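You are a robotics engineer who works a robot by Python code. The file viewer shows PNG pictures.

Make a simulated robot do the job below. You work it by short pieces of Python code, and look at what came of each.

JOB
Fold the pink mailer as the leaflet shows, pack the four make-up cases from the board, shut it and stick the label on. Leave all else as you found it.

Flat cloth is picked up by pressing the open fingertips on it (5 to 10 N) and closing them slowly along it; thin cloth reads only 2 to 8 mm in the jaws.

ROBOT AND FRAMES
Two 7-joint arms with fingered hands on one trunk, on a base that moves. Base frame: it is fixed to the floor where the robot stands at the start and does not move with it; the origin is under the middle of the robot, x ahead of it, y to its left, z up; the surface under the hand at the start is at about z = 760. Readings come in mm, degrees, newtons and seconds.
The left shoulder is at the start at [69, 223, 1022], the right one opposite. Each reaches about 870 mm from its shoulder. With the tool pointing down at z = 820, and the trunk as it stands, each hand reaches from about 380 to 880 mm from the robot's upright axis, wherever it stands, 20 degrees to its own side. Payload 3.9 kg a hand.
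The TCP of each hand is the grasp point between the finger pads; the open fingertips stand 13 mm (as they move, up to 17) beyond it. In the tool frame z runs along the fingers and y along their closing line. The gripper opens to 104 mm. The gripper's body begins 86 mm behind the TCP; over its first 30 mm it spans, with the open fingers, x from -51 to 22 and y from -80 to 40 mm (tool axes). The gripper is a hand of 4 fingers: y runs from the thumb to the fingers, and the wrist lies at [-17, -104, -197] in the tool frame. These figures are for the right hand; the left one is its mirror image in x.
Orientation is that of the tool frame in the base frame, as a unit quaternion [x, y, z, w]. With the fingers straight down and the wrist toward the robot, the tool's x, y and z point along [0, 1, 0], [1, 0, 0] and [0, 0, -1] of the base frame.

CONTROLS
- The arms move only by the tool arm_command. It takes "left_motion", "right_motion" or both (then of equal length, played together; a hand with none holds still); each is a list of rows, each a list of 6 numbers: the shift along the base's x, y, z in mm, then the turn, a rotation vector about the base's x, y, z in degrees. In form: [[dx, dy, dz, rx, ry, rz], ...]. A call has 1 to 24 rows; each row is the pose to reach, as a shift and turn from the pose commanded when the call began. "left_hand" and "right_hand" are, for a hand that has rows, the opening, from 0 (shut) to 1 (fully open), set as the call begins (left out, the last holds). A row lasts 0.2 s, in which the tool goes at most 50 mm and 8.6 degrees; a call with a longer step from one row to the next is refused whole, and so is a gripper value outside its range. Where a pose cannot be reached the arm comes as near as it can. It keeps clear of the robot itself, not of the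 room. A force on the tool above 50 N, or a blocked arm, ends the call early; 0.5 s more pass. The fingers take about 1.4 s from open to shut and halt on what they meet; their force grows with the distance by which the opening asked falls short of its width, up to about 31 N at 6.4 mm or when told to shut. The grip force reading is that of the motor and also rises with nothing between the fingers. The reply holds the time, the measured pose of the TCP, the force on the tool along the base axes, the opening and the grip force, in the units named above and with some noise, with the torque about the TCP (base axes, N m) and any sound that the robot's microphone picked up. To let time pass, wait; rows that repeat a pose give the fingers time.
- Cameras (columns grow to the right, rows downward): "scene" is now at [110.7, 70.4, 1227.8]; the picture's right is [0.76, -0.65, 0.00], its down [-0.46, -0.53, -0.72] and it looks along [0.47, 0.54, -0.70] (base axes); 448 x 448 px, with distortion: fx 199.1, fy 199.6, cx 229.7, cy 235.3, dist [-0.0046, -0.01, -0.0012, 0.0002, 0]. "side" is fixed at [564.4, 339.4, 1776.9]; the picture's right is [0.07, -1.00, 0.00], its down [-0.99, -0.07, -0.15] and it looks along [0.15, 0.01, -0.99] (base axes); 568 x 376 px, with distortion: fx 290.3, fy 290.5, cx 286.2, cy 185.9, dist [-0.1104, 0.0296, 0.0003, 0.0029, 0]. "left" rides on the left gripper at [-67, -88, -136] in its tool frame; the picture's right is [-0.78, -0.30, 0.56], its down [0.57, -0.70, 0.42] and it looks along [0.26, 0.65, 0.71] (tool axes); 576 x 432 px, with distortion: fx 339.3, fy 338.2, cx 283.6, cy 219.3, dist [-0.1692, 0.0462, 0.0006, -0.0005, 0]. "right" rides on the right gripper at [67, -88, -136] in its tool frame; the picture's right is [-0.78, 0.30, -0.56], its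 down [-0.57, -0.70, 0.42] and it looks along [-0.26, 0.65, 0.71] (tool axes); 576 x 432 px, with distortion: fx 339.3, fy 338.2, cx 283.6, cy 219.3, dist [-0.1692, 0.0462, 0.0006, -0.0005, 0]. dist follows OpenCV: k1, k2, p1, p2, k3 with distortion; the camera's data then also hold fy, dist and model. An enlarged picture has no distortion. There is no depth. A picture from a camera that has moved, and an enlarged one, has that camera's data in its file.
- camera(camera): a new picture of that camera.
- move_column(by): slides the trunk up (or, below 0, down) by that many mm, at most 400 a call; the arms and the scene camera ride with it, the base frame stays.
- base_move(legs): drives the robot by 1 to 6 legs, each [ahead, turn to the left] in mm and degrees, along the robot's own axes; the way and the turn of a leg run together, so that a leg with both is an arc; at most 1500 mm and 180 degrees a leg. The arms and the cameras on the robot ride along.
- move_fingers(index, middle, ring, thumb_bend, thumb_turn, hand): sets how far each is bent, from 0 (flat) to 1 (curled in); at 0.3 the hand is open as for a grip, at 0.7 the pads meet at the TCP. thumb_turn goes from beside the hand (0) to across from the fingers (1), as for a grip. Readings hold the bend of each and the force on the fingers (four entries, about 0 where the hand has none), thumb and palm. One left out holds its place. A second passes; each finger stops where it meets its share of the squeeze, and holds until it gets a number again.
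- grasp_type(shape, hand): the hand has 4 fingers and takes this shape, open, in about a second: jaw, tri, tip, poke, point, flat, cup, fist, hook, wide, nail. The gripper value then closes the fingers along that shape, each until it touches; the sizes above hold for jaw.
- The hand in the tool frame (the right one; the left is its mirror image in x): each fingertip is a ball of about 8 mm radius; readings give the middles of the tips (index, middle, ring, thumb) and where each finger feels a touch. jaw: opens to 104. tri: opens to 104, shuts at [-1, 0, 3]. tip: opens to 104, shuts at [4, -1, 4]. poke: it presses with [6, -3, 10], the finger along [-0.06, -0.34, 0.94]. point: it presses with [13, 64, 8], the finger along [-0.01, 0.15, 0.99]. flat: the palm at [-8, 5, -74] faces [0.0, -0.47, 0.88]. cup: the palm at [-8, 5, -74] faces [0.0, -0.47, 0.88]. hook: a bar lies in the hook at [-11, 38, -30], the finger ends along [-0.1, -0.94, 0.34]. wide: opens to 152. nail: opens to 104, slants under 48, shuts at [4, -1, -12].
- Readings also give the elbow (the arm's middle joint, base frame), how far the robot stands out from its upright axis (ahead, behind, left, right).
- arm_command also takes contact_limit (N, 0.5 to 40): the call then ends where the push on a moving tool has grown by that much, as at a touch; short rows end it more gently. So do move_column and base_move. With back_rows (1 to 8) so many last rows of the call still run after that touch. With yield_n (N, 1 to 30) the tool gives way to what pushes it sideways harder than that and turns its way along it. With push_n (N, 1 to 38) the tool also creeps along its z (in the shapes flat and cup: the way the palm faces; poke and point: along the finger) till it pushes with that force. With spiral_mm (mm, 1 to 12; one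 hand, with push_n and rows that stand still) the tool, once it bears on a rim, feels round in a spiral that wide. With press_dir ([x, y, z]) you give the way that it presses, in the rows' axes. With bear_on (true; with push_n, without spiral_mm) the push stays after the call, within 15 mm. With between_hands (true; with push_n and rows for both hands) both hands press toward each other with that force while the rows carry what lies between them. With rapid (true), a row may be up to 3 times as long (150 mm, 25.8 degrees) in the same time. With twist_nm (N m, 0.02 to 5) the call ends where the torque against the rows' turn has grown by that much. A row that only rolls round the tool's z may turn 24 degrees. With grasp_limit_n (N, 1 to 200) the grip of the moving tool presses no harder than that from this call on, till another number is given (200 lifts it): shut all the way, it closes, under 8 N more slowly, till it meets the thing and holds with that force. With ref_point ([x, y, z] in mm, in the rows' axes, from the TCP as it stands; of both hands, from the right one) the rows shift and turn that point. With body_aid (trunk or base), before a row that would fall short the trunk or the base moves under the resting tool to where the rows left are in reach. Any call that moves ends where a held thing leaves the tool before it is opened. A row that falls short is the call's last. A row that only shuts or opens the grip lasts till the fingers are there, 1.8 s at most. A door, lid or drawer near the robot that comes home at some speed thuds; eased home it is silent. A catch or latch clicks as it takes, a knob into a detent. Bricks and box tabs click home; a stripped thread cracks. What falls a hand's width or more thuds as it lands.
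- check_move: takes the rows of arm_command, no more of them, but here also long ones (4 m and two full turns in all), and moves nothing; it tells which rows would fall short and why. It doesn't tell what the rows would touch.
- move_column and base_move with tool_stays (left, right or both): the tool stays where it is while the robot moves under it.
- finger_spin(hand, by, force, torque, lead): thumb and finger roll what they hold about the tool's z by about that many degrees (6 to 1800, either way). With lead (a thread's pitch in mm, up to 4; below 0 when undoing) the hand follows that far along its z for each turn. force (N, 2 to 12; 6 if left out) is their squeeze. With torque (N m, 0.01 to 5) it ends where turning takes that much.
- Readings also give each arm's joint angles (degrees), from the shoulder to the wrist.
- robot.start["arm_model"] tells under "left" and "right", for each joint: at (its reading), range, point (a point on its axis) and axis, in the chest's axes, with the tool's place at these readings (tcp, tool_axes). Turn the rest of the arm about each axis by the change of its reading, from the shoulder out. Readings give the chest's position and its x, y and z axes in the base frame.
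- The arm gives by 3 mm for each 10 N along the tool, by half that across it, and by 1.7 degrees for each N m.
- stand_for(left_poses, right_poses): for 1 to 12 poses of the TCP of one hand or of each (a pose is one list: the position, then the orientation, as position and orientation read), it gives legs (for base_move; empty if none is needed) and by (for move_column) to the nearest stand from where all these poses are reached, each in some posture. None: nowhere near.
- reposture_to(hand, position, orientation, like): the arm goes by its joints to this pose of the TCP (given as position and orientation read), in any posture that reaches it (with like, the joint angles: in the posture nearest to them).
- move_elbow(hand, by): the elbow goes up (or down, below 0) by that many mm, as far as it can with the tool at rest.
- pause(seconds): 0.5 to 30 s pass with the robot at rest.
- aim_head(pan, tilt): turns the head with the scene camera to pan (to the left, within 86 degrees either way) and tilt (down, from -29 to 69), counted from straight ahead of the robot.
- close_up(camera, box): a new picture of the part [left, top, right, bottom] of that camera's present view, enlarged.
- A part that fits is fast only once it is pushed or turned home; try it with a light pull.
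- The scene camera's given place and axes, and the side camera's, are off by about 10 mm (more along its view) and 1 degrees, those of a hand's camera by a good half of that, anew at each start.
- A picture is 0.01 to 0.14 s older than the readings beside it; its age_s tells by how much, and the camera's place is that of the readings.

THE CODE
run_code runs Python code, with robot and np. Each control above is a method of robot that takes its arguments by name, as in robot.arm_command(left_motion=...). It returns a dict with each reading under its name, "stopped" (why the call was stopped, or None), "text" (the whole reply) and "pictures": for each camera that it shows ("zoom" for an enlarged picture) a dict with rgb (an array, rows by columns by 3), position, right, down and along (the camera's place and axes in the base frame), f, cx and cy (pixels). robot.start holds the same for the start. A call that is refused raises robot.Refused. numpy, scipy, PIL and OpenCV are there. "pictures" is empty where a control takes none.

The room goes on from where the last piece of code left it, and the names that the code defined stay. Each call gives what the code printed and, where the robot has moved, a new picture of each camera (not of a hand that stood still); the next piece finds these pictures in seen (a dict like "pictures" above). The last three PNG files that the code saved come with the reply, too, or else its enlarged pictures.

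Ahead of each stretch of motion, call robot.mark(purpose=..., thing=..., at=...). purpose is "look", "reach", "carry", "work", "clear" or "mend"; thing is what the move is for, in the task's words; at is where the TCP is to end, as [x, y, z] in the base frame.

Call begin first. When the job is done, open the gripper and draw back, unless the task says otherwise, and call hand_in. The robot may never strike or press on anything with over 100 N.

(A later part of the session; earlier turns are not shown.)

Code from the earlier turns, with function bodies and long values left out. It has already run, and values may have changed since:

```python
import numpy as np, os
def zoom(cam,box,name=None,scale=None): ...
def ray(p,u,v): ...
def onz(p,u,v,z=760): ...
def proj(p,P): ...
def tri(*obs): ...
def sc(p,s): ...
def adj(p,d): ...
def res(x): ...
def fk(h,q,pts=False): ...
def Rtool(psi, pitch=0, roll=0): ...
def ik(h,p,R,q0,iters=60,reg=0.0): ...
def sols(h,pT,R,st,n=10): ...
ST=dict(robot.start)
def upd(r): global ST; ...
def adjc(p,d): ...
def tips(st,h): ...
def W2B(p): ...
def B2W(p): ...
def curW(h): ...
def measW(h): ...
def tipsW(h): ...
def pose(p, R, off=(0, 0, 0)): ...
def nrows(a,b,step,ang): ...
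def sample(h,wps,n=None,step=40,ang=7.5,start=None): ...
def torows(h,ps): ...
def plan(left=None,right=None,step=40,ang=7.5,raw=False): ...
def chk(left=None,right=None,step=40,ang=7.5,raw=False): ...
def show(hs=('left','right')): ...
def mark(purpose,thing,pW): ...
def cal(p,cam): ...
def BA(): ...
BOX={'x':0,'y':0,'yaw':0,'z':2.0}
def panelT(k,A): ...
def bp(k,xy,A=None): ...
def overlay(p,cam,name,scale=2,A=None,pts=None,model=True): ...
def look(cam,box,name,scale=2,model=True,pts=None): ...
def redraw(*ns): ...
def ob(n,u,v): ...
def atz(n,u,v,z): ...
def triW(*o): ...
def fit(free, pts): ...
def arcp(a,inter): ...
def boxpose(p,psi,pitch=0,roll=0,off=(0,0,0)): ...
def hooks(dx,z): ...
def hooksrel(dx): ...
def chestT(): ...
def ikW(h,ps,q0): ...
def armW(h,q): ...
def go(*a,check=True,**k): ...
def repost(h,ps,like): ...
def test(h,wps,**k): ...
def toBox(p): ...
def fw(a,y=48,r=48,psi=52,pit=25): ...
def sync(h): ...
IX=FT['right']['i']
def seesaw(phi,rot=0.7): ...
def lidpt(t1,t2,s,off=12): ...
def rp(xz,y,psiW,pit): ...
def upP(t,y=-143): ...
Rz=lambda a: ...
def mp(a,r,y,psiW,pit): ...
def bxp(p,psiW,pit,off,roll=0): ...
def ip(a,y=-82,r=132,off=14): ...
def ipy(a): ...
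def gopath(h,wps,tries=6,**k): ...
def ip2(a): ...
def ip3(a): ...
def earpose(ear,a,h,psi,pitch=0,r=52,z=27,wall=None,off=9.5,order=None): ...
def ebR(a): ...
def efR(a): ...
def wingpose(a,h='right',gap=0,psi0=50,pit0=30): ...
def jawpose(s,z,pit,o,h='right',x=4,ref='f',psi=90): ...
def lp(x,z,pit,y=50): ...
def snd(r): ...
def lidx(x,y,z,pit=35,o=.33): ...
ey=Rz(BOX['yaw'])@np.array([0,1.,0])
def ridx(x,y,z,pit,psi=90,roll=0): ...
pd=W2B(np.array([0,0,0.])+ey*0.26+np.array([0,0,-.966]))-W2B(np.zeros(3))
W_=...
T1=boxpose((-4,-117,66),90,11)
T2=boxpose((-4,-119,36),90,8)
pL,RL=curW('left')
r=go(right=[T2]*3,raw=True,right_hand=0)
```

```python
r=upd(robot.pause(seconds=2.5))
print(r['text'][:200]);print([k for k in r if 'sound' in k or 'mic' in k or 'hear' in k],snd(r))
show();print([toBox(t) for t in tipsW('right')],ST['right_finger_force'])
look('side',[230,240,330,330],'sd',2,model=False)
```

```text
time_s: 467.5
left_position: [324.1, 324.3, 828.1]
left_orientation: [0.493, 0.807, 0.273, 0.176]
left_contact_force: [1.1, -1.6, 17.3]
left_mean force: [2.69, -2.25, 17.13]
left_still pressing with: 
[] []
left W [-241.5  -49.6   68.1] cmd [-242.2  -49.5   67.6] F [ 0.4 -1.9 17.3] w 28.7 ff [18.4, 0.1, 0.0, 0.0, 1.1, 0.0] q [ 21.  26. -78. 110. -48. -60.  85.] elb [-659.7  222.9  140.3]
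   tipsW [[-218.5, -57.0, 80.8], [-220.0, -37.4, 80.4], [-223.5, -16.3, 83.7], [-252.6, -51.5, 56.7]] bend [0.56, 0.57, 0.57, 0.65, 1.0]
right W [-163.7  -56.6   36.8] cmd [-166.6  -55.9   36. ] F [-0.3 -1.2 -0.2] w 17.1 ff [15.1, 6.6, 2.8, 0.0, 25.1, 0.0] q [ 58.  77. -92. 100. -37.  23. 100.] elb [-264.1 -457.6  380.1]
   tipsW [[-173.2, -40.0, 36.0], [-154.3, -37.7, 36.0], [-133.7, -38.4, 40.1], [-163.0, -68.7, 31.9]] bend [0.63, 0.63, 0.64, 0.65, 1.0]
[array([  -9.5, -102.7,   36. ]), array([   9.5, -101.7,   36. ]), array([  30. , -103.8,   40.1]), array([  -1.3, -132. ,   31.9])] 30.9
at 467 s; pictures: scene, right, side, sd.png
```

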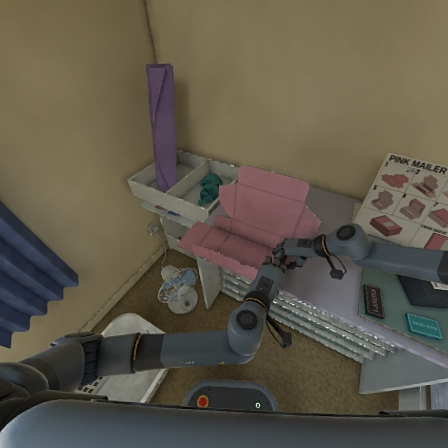

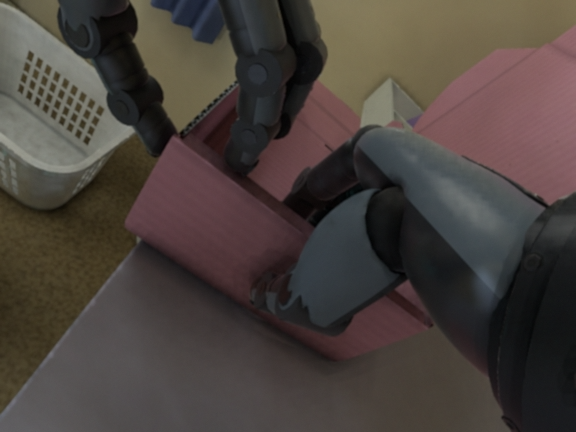

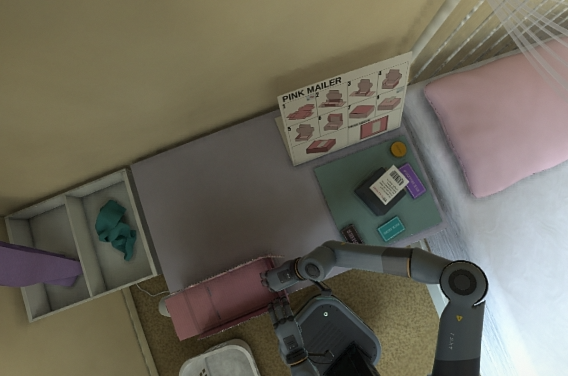

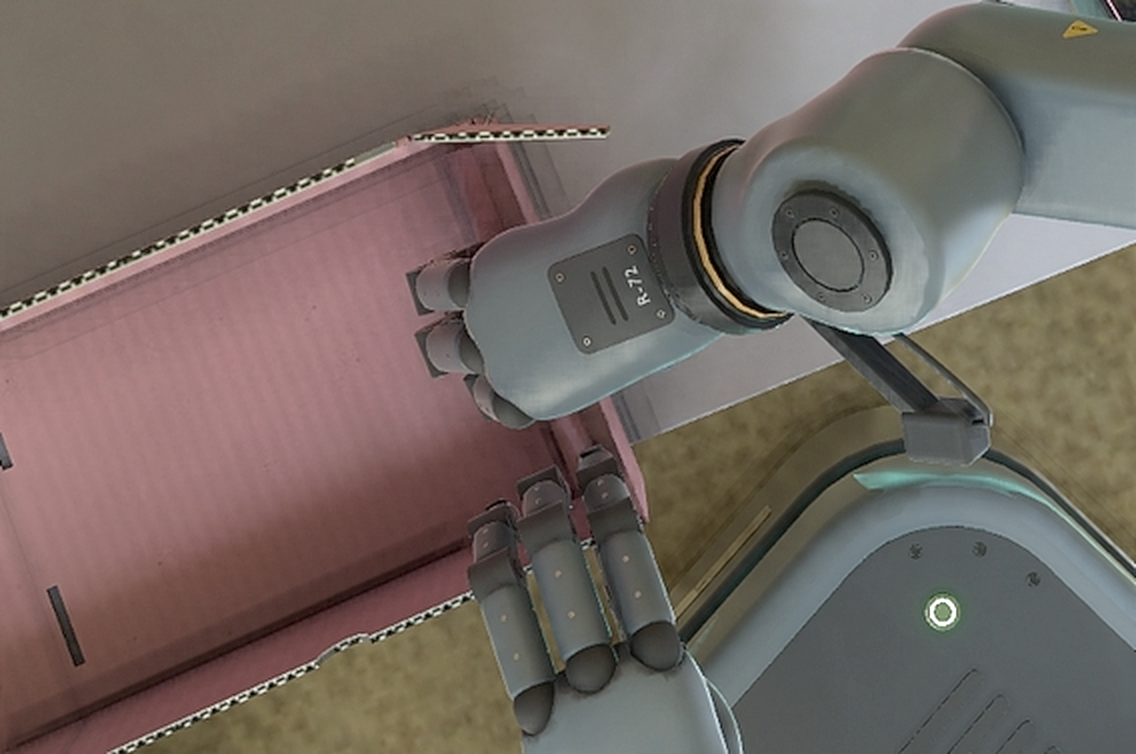

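```python
pL,RL=curW('left')
r=go(left=[(pL,RL)]*10,raw=True,push_n=3,press_dir=[0,0,-1],bear_on=True);print(snd(r))
show(['right']);print([toBox(t) for t in tipsW('right')],ST['right_finger_force'],[toBox(t) for t in tipsW('left')])
look('side',[230,240,330,330],'sd',2,model=False)
look('left',[200,170,430,420],'lf',2,model=False)
```

```text
>> ['left_mean force: [2.74, -0.1, 8.16]', 'left_still pressing with: 3', 'left_touch: [[-11.8, 17.5, 12.5], -, -, [-0.8, -10.2, 8.0]]', 'right_mean force: [-1.56, -2.06, 0.15]', 'right_touch: [[8.1, 9.9, 3.2], [-10.9, 8.8, 1.9], [-31.6, 8.7, -1.1], [-0.8, -5.4, 2.6]]']
left W [-241.4  -45.8   76.8] cmd [-241.4  -45.8   76.8] F [ 1.9 -0.1  5.3] w 18.6 ff [6.0, 0.0, 0.0, 0.0, 0.6, 0.0] q [ 22.  26. -77. 112. -45. -62.  82.] elb [-659.7  222.3  144. ]
   tipsW [[-226.5, -53.3, 84.6], [-219.7, -33.6, 88.7], [-223.2, -12.5, 92.1], [-252.8, -47.7, 65.6]] bend [0.64, 0.57, 0.57, 0.65, 1.0]
[]
right W [-163.3  -56.6   36.3] cmd [-166.6  -55.9   36. ] F [-2.6 -1.7 -0.5] w 14.0 ff [13.8, 5.9, 2.3, 0.0, 23.1, 0.0] q [ 58.  77. -92. 101. -37.  23. 100.] elb [-263.2 -457.6  384. ]
   tipsW [[-173.1, -43.5, 35.9], [-153.2, -41.6, 36.5], [-133.5, -39.4, 39.3], [-162.2, -65.8, 33.5]] bend [0.67, 0.66, 0.66, 0.66, 1.0]
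[array([  -9.6, -106.2,   35.9]), array([  10.4, -105.7,   36.5]), array([  30.2, -104.9,   39.3]), array([  -0.3, -129.2,   33.5])] 31.3 [array([ -63.6, -112.3,   84.6]), array([-55.4, -93.1,  88.7]), array([-57.4, -71.8,  92.1]), array([ -89.4, -104.8,   65.6])]
at 470 s; pictures: scene, right, left, side, sd.png, lf.png
```

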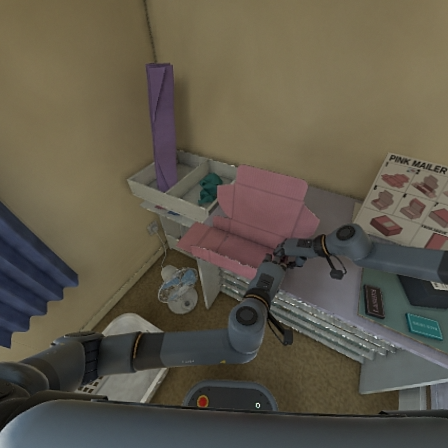

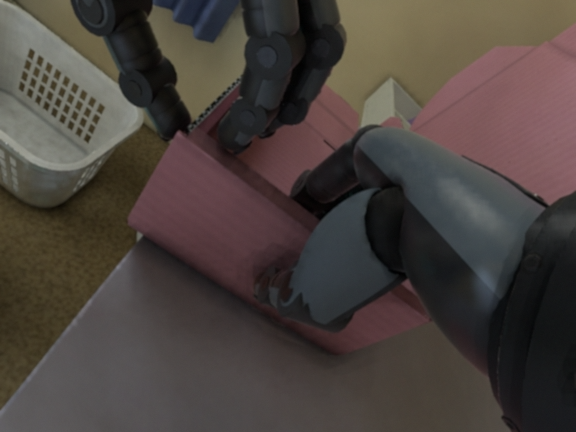

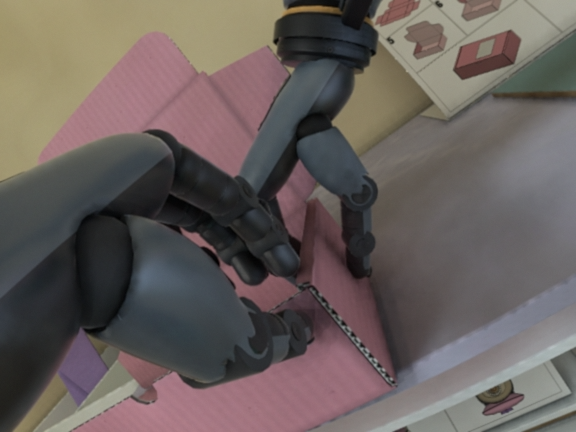

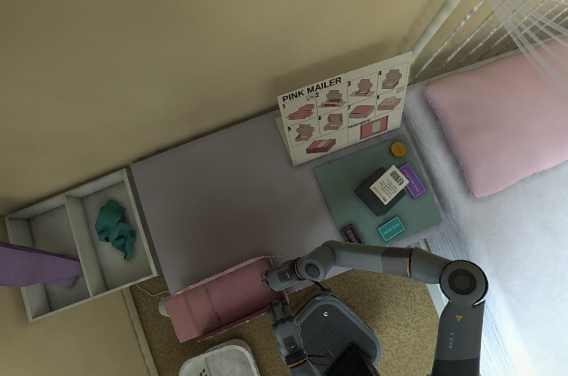

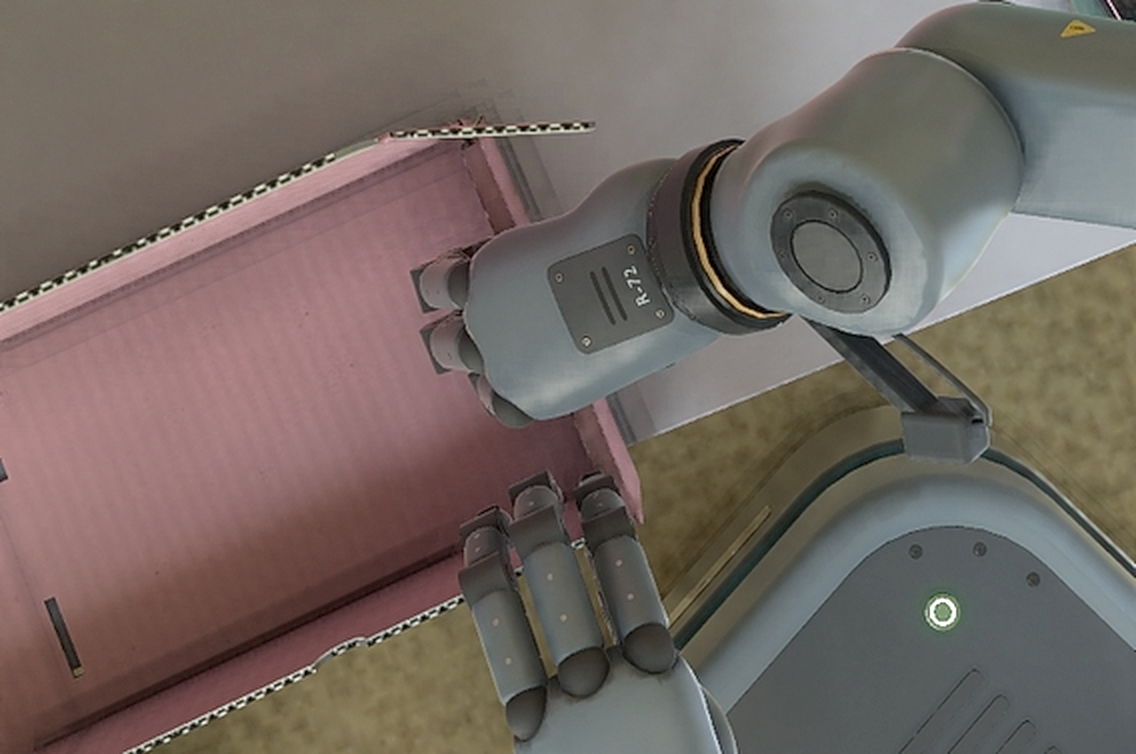

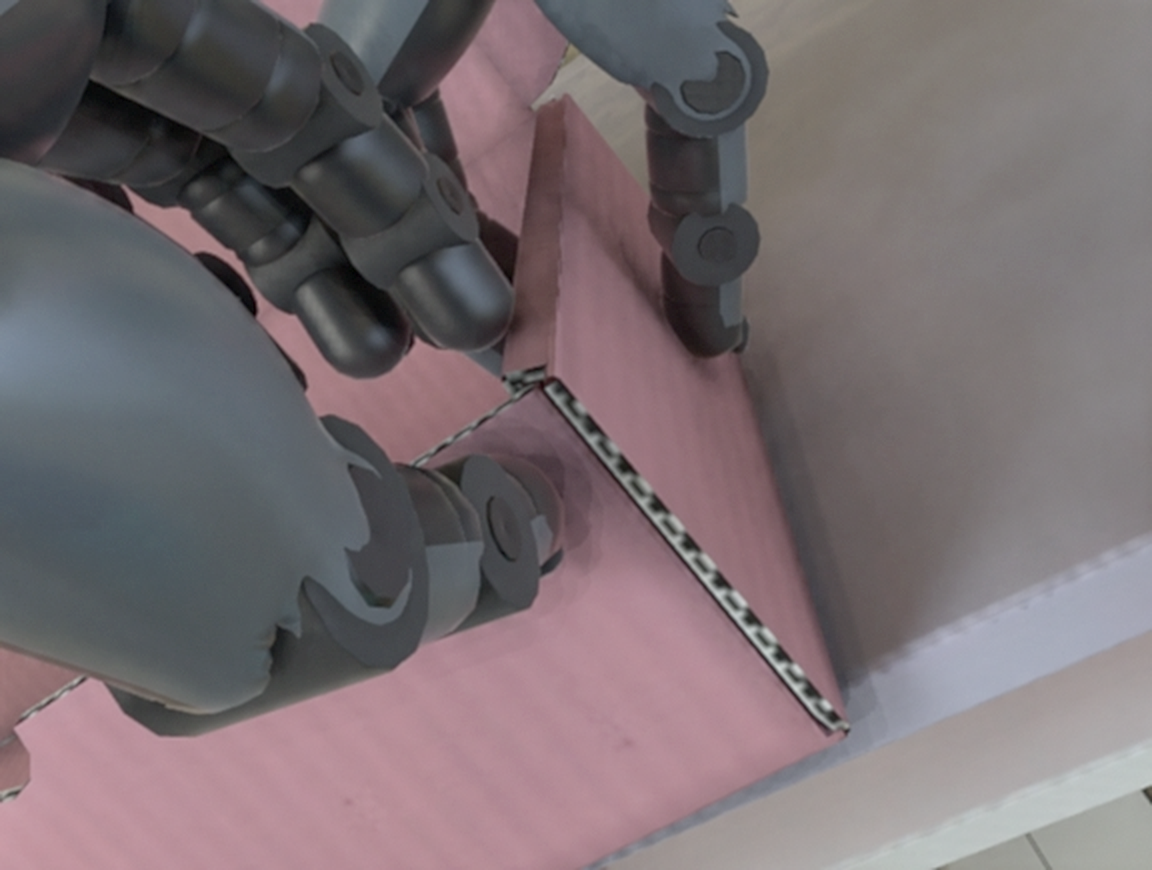

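```python
pL,RL=curW('left')
rows=[(pL-ey*d,RL) for d in (1.5,3,3.5,3.5,3.5,3.5,3.5,3.5,3.5,3.5,3.5,3.5,3.5,3.5)]
mark('work','top of the right side wall',pL+np.array([0,-3,-8]))
r=go(left=rows,raw=True,push_n=24,press_dir=[0,0,-1],bear_on=True);print(snd(r),set(r.keys())-set(robot.start.keys()))
show(['right']);print([toBox(t) for t in tipsW('right')],ST['right_finger_force'],[toBox(t) for t in tipsW('left')])
look('side',[230,240,330,330],'sd',2,model=False)
look('left',[200,170,430,420],'lf',2,model=False)
```

```text
>> ['heard: click, click', 'left_mean force: [-3.62, 2.27, 20.32]', 'left_touch: [[-8.4, 13.2, 10.0], -, -, [-1.5, -8.9, 7.7]]', 'right_mean force: [3.22, -1.9, -0.1]', 'right_touch: [[8.0, 6.6, 2.8], [-10.6, 7.9, 2.0], [-30.4, 8.8, -1.3], [-1.6, -1.7, 2.7]]']
STOPPED stopped in row 5 (left hand): the held thing left the tool; the commanded pose is now the measured one
left W [-242.1  -49.9   78. ] cmd [-242.1  -49.9   78. ] F [0.1 1.2 4. ] w 14.0 ff [4.5, 0.1, 0.0, 0.0, 0.5, 0.1] q [ 21.  26. -77. 111. -48. -61.  83.] elb [-663.8  221.1  139. ]
   tipsW [[-229.6, -56.7, 84.8], [-220.7, -37.5, 90.3], [-224.4, -16.4, 93.5], [-251.7, -52.8, 66.6]] bend [0.69, 0.57, 0.57, 0.65, 1.0]
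['heard: click, click'] {'left_touch', 'right_touch', 'stopped in row 5 (left hand)', 'heard', 'right_mean force', "left joints allow a turn about the tool's z of", 'left_mean force'}
right W [-164.3  -56.    35.8] cmd [-166.6  -55.9   36. ] F [-0.1  0.2  0.8] w 9.6 ff [13.6, 6.6, 4.0, 0.1, 24.8, 0.1] q [ 58.  77. -92. 100. -37.  23. 100.] elb [-263.3 -457.4  381.6]
   tipsW [[-174.1, -44.2, 34.0], [-155.0, -41.3, 34.6], [-134.2, -40.1, 37.5], [-162.9, -62.6, 34.3]] bend [0.68, 0.67, 0.65, 0.68, 1.0]
[array([ -10.7, -106.8,   34. ]), array([   8.6, -105.2,   34.6]), array([  29.4, -105.5,   37.5]), array([  -0.7, -126. ,   34.3])] 31.2 [array([ -66.9, -115.4,   84.8]), array([-56.7, -96.9,  90.3]), array([-58.9, -75.6,  93.5]), array([ -88.7, -110. ,   66.6])]
at 472 s; pictures: scene, right, left, side, sd.png, lf.png
```

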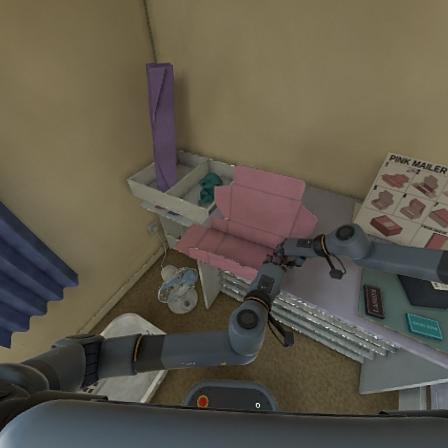

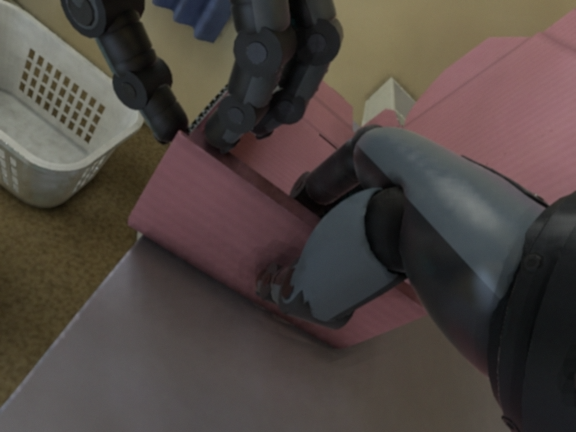

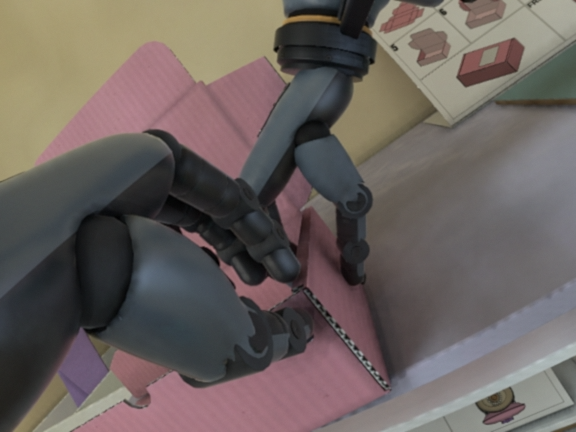

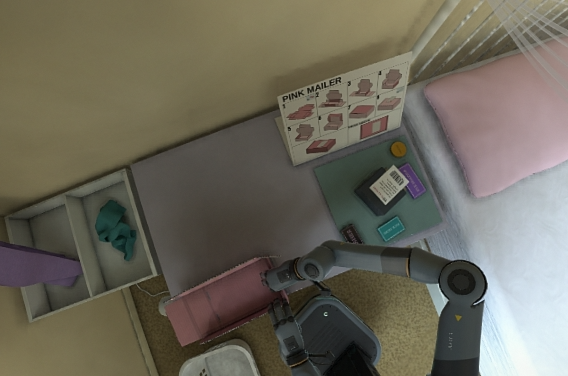

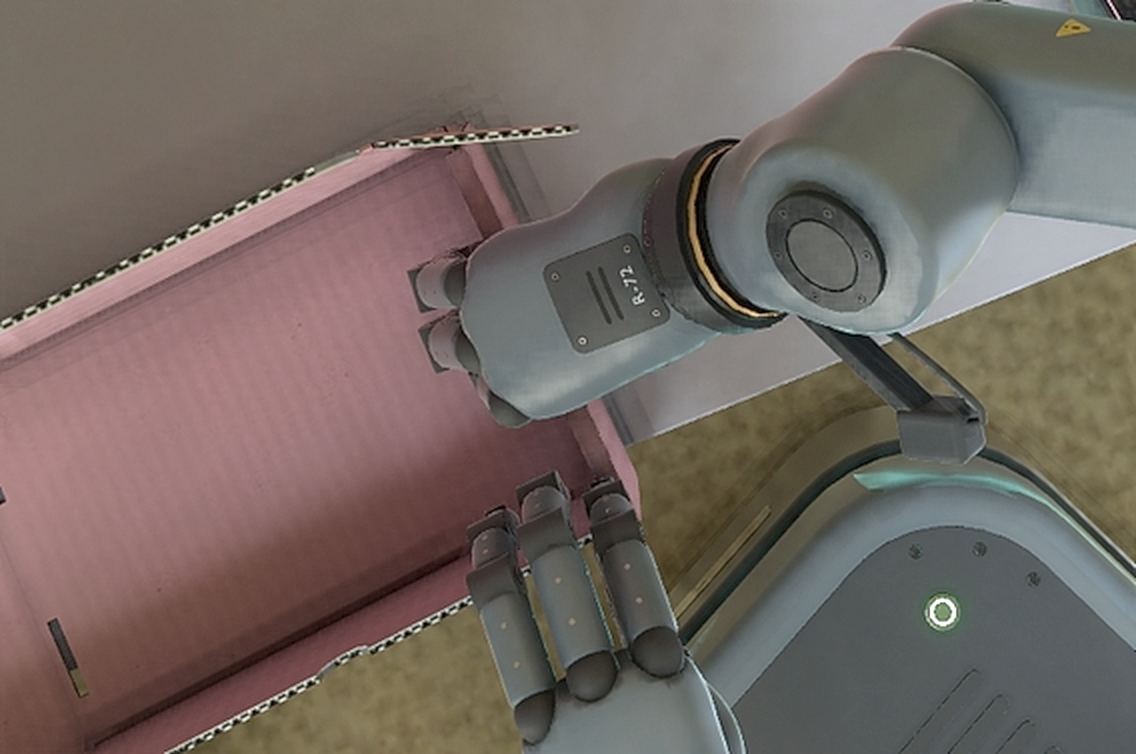

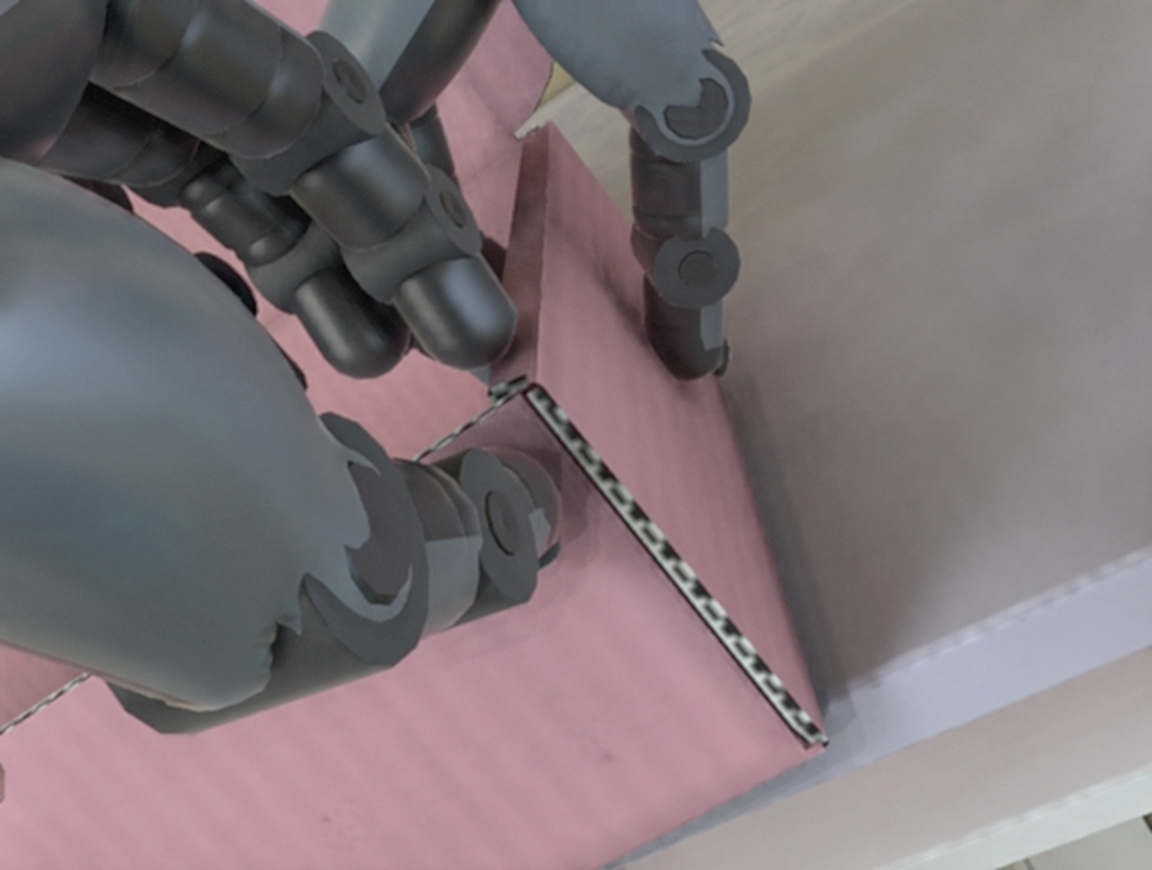

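```python
sync('left');pL,RL=curW('left')
W_=[(pL+np.array([-6,0,22]),RL),(pL+np.array([-15,40,70]),RL),(np.array([-225,150,160.]),Rtool(-50,15))]
print(test('left',W_))
mark('clear','right side wall of the mailer',W_[-1][0])
r=go(left=W_[:1],left_hand=.6,step=12,quiet=True)
r=gopath('left',W_[1:],step=38,left_hand=1.0)
BOX.update(spR=88,inR=92,back=86,lid=2,tuck=0,front=88)
look('side',[150,200,350,360],'sd',2,model=False)
look('scene',[150,140,370,330],'sc',2.3,model=False)
```

```text
every row is in reach
>> ['right_touch: [[7.4, 7.0, 2.9], [-10.2, 8.4, 2.4], [-30.7, 8.5, -1.0], [-1.3, -2.8, 1.6]]']
>> ['right_touch: [[7.1, 7.6, 3.1], [-11.6, 8.2, 2.0], [-31.6, 7.6, -1.0], [-0.9, -1.9, 2.7]]']
left W [-225.   151.3  159.7] cmd [-225.  150.  160.] F [-0.4  0.1 -0.6] w 104.2 ff [0.0, 0.0, 0.1, 0.0, 0.0, 0.1] q [ 118.   57. -146.  110.   49.   27.   44.] elb [-569.9  305.9  555. ]
   tipsW [[-197.1, 99.1, 171.7], [-178.2, 113.1, 171.6], [-160.5, 130.1, 175.8], [-262.3, 196.0, 143.0]] bend [0.3, 0.3, 0.3, 0.3, 0.98]
at 475 s; pictures: scene, left, side, sd.png, sc.png
```

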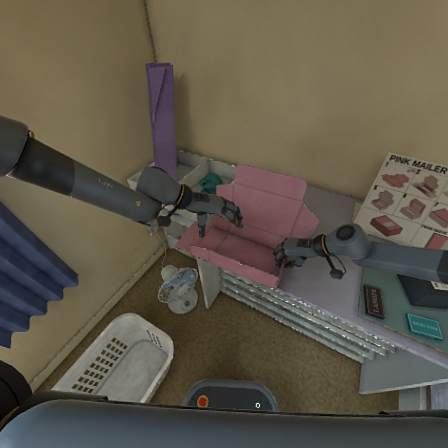

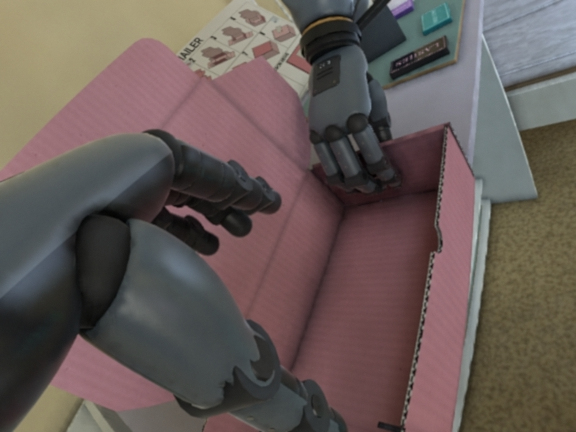

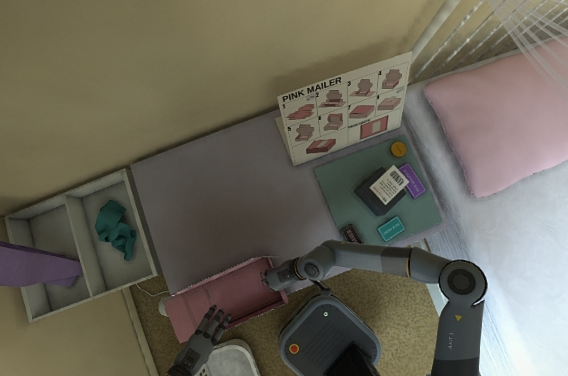

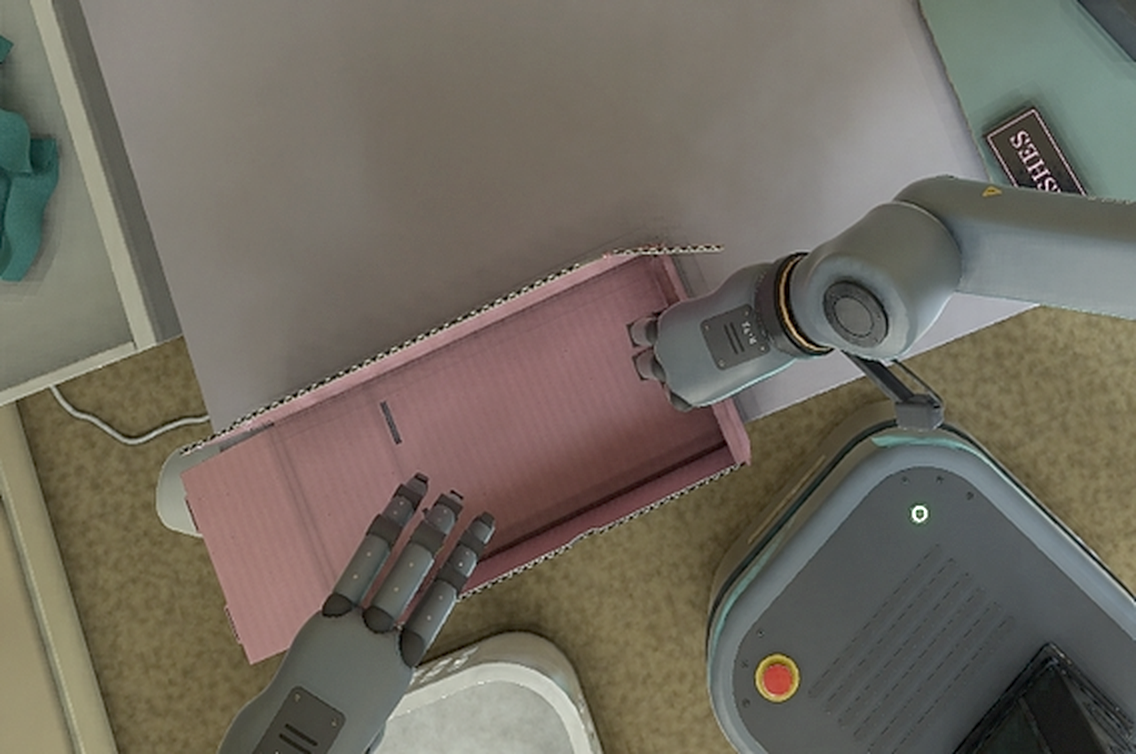

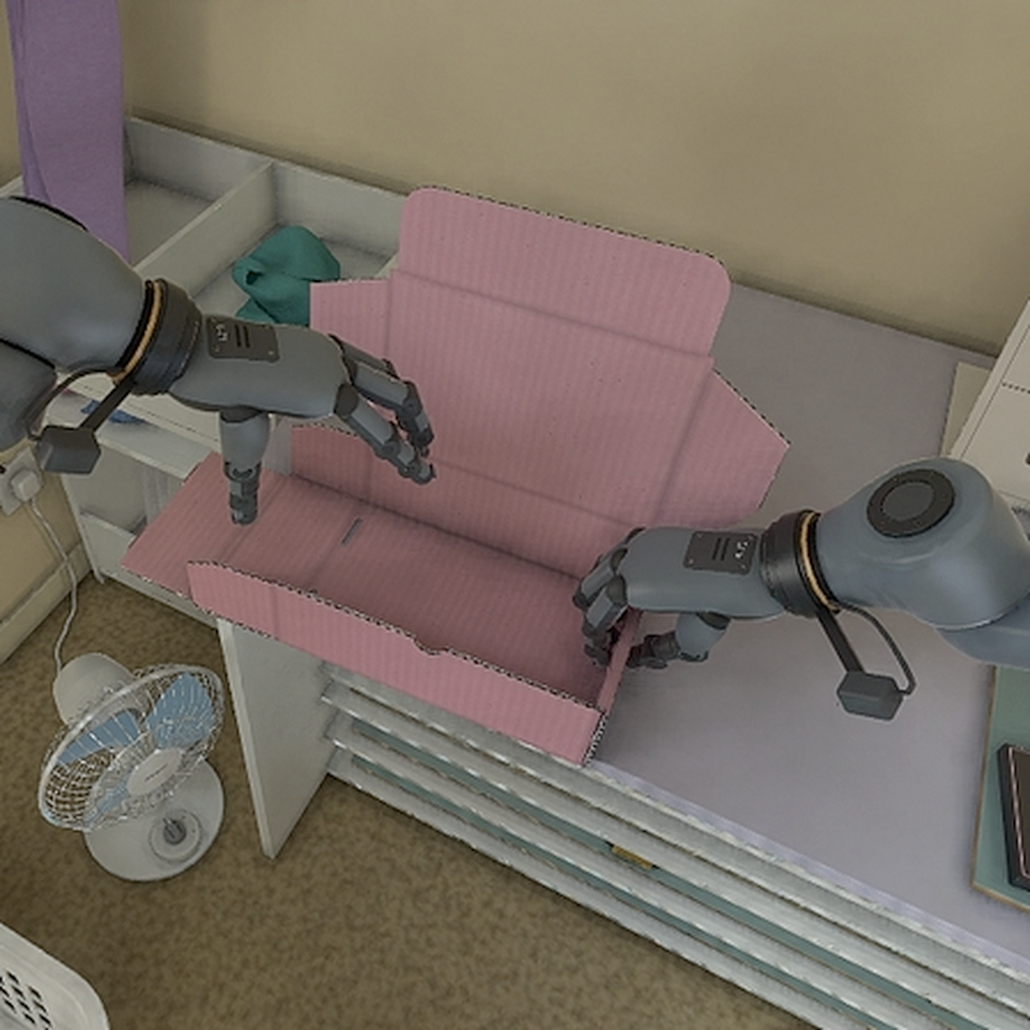

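```python
fit(['x','y','yaw'],[('sd',183,473,'inL',(73.5,274)),('sd',251,664,'inL',(-73.5,274)),('sd',390,423,'base',(42.5,113)),('sc',213,453,'inL',(73.5,274)),('sc',121,564,'inL',(-73.5,274)),('sc',351,531,'base',(42.5,113)),('sc',583,765,'base',(-80.5,-122.5))])
sync('right');pR,RR=curW('right');rel=toBox(pR);print(rel)
tgt=dict(x=-168,y=-128,yaw=10)
dy=tgt['yaw']-BOX['yaw']
pT=np.array([tgt['x'],tgt['y'],0])+Rz(tgt['yaw'])@rel;RT=Rz(dy)@RR
print(pT,test('right',[(pT,RT)]))
mark('carry','mailer (slide it right for the left side)',pT)
r=go(right=[(pT+np.array([0,0,1]),RT)],step=14)
BOX.update(tgt)
look('side',[150,200,350,360],'sd',2)
```

```text
{'x': -171.5, 'y': 68.9, 'yaw': 4.8} res mm [2.4 1.4 4.6 2.6 4.5 3.  1.2]
[  -2.8 -125.7   33.7]
[-148.9 -252.3   33.7] every row is in reach
>> ['right_touch: [[7.9, 7.9, 2.9], [-10.7, 7.4, 2.4], [-30.2, 6.3, -1.5], [0.4, -2.3, 2.4]]']
right W [-151.9 -253.8   38.3] cmd [-148.9 -252.3   34.7] F [ 0.1 -0.   0.5] w 8.9 ff [16.1, 5.8, 3.0, 0.0, 25.1, 0.0] q [ 36.  99. -81. 101. -18.  42.  65.] elb [-337.3 -537.4  423.6]
   tipsW [[-162.8, -242.7, 36.2], [-143.0, -239.9, 38.3], [-124.1, -237.4, 41.6], [-150.3, -260.4, 37.0]] bend [0.67, 0.68, 0.68, 0.68, 1.0]
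at 480 s; pictures: scene, right, side, sd.png
```

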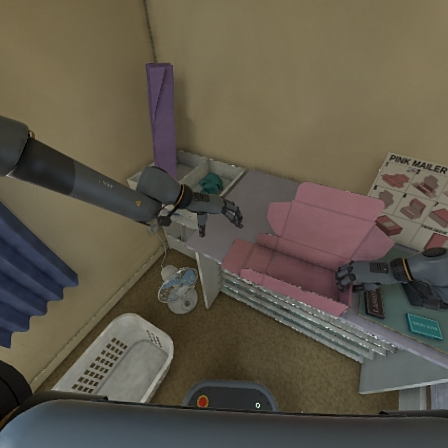

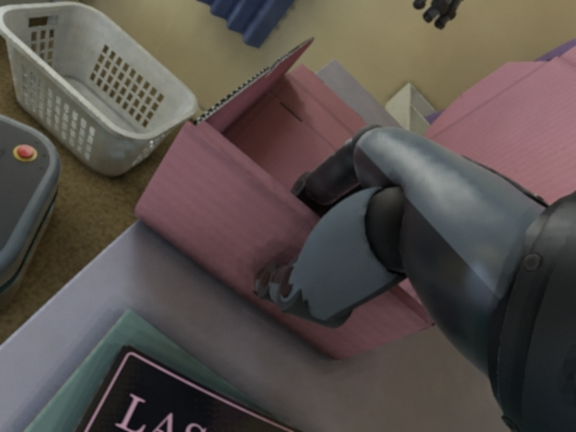

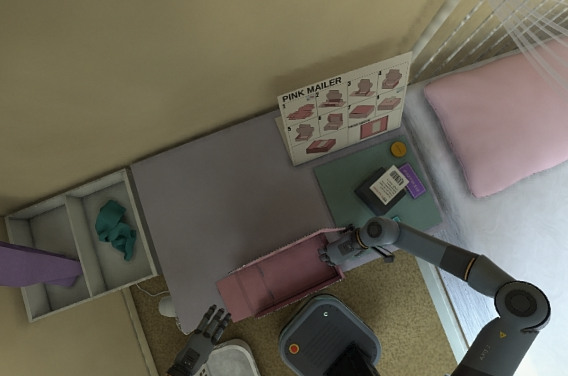

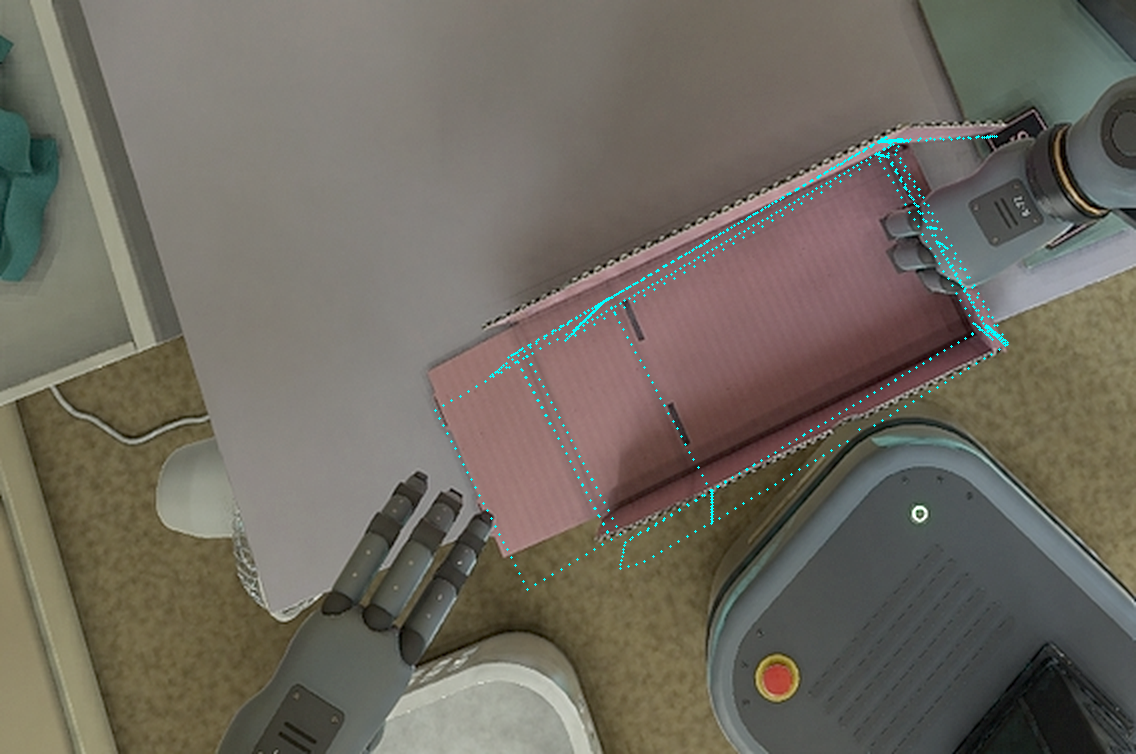

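```python
fit(['x','y','yaw'],[('sd',428,373,'inL',(73.5,274)),('sd',505,556,'inL',(-73.5,274)),('sd',634,320,'base',(42.5,113)),('sd',678,424,'base',(-42.5,113))])
sync('right');pR,RR=curW('right')
Rw=(pR+np.array([-14,0,-2]),Rz(3)@RR)
Lw=(np.array([-140,215,140.]),Rtool(-68,10))
print(test('left',[Lw]),test('right',[Rw]))
mark('reach','back left ear of the mailer',Lw[0])
r=go(left=[Lw],right=[Rw],step=25)
r=upd(robot.move_fingers(index=0,middle=0,ring=0,thumb_bend=1,thumb_turn=1,hand='left'))
r=upd(robot.base_move(legs=[[0,-40]],tool_stays='both'))
print(r['stopped'],ST['robot x, y, heading'],B2W(ST['chest position']));sync('left');sync('right');show()
look('side',[150,200,350,360],'sd',2)
```

```text
{'x': -162.6, 'y': -126.4, 'yaw': 5.4} res mm [2.  2.2 1.4 2.7]
every row is in reach every row is in reach
>> ['right_touch: [[7.8, 8.5, 3.2], [-10.7, 6.8, 2.0], [-30.0, 5.9, -2.2], [-0.3, -1.2, 1.3]]']
left W [-138.5  215.5  138.2] cmd [-140.  215.  140.] F [ 0.5 -1.1  0.2] w 104.2 ff [0.0, 0.0, 0.1, 0.1, 0.1, 0.0] q [  99.   37. -141.   57.   24.   62.   64.] elb [-484.9  277.9  459.2]
   tipsW [[-127.7, 156.5, 145.3], [-105.4, 164.0, 144.9], [-83.2, 174.4, 149.1], [-160.8, 270.6, 126.5]] bend [0.3, 0.3, 0.3, 0.3, 0.98]
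right W [-164.5 -253.1   35. ] cmd [-165.9 -253.8   36.3] F [ 0.6 -0.6 -0.8] w 8.8 ff [15.5, 5.7, 3.2, 0.1, 24.3, 0.0] q [ 36.  99. -81. 102. -19.  43.  63.] elb [-338.5 -537.3  428.8]
   tipsW [[-176.0, -242.6, 32.9], [-156.4, -238.7, 35.1], [-137.5, -236.3, 37.1], [-162.6, -259.6, 33.7]] bend [0.67, 0.68, 0.68, 0.68, 1.0]
None [-44.4, 59.5, 11.2] [-682.5 -145.6  391.9]
left W [-143.3  221.3  138.9] cmd [-143.3  221.3  138.9] F [-0.2  0.4 -0.5] w 46.2 ff [0.1, 0.1, 0.1, 0.0, 0.1, 0.1] q [ 105.  110. -147.   89.   -7.   54.   67.] elb [-484.3  324.4  478.2]
   tipsW [[-124.2, 131.8, 178.3], [-93.5, 133.2, 175.8], [-71.9, 152.2, 178.7], [-142.2, 188.9, 172.0]] bend [0.0, 0.0, 0.0, 0.98, 1.0]
right W [-162.3 -248.1   35.4] cmd [-162.3 -248.1   35.4] F [-0.9 -0.1  0.3] w 8.7 ff [14.8, 5.3, 3.1, 0.0, 23.2, 0.0] q [ 69.  36. -90.  61. -40.  62.  80.] elb [-404.2 -524.7  328.9]
   tipsW [[-172.4, -237.9, 34.2], [-154.4, -233.5, 34.4], [-135.8, -230.3, 38.0], [-159.6, -255.6, 33.8]] bend [0.67, 0.68, 0.68, 0.68, 1.0]
at 489 s; pictures: scene, right, left, side, sd.png
```

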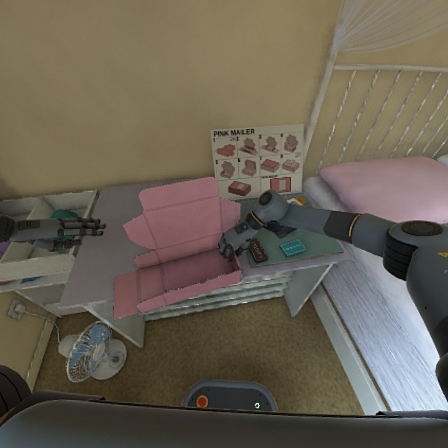

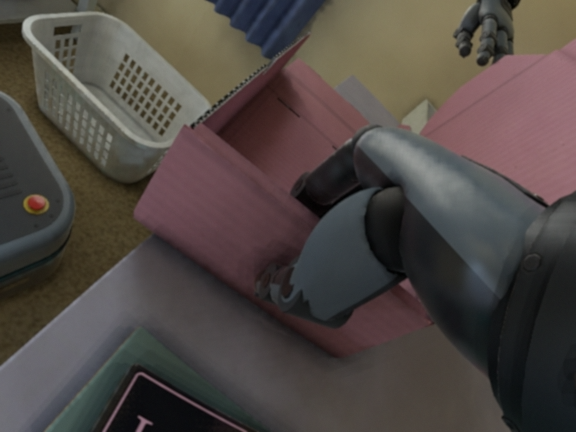

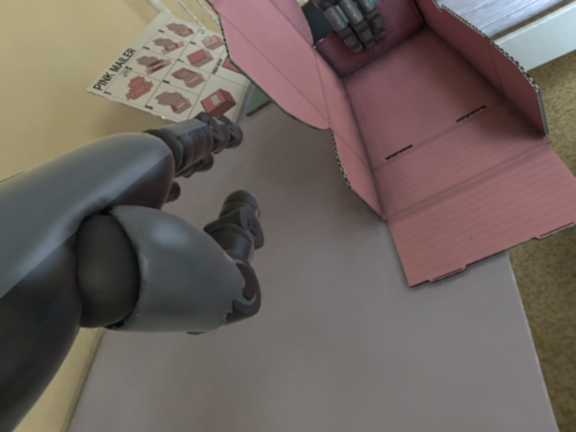

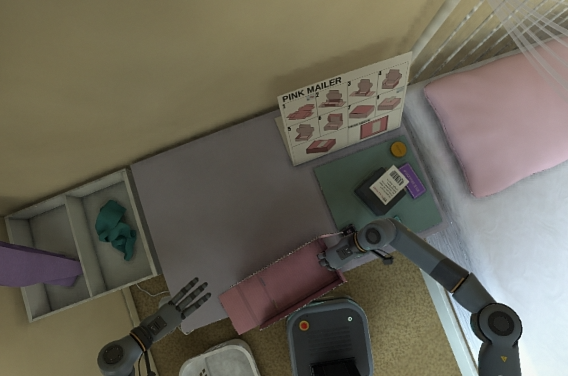

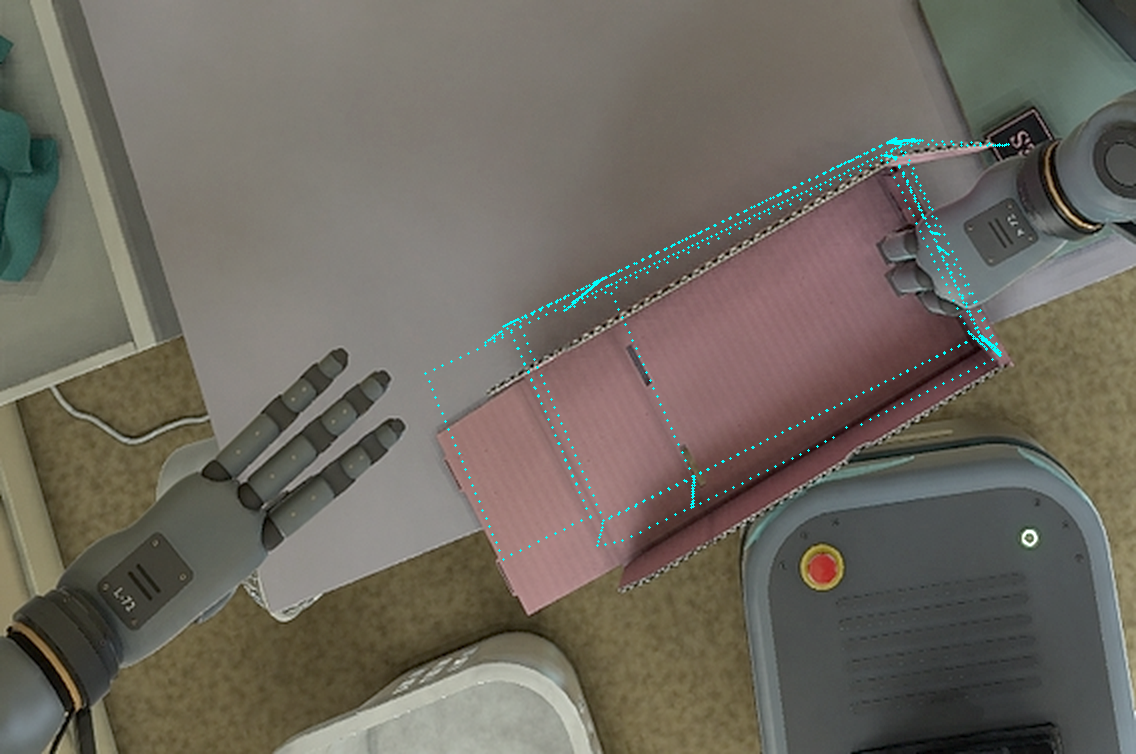

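```python
look('scene',[90,160,270,340],'sc',2.3,model=False)
fit(['x','y','yaw'],[('sd',438,433,'inL',(73.5,274)),('sd',528,614,'inL',(-73.5,274)),('sd',638,365,'base',(42.5,113)),('sd',693,467,'base',(-42.5,113))])
print([toBox(t) for t in tipsW('right')])
H1=boxpose((8,-112,36),90,3);H2=boxpose((8,-104,19),90,0)
print(test('right',[H1,H2]))
L_=[bxp((118,215,70),-88,4,IX*np.array([-1,1,1]))]
```

```text
{'x': -186.9, 'y': -122.0, 'yaw': 9.6} res mm [2.9 1.8 2.6 2. ]
[array([  -5. , -116.7,   34.2]), array([  13.4, -115.4,   34.4]), array([  32.3, -115.3,   38. ]), array([   4.7, -136.3,   33.8])]
every row is in reach
at 489 s; pictures: scene, side, sc.png
```

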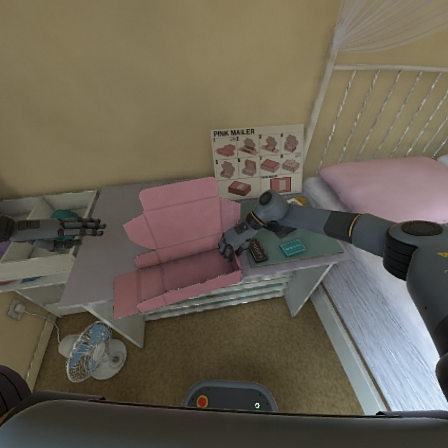

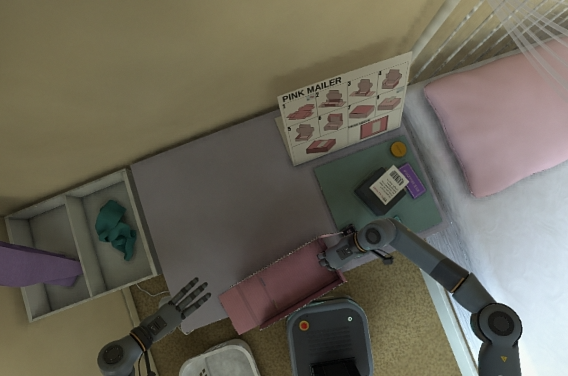

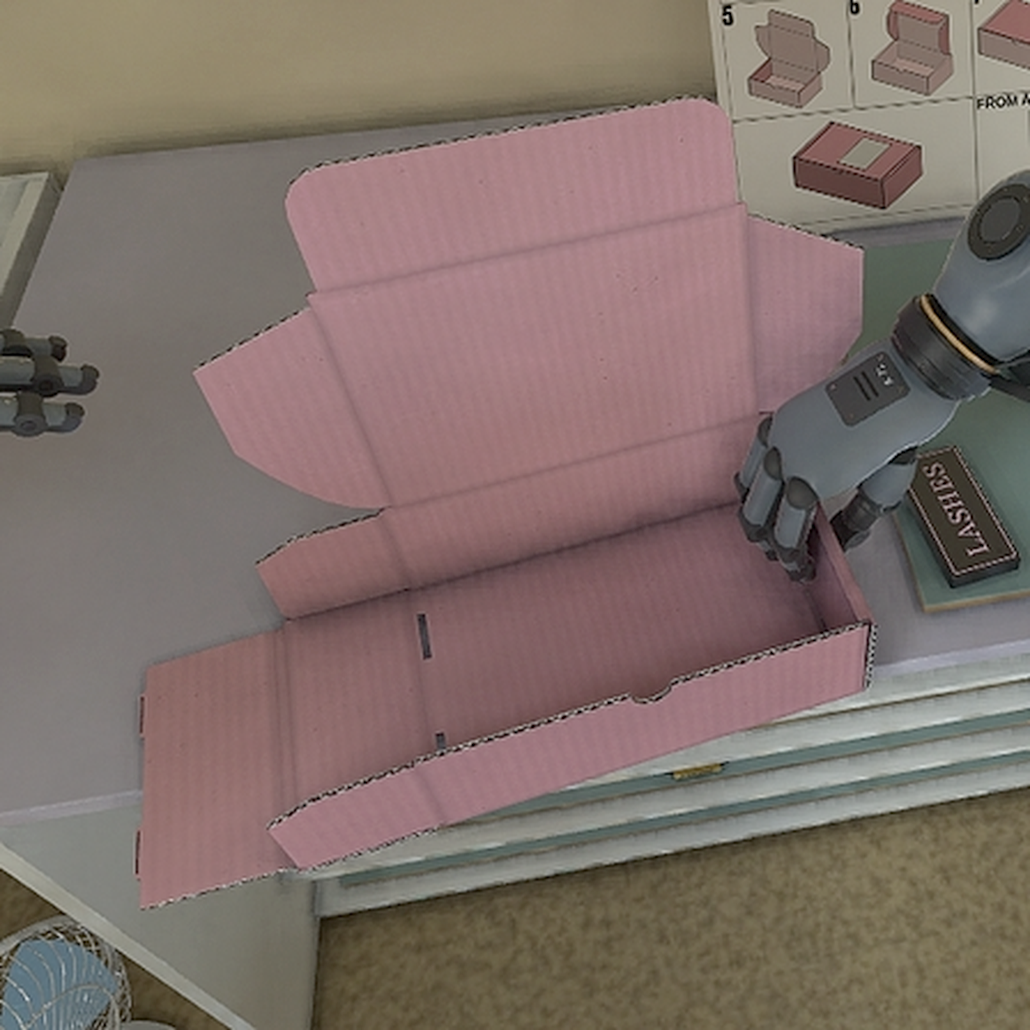

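```python
look('side',[200,225,360,345],'sd',2.2,model=False)
look('left',[340,0,576,300],'lf',2,model=False)
```

```text
at 489 s; pictures: sd.png, lf.png
```

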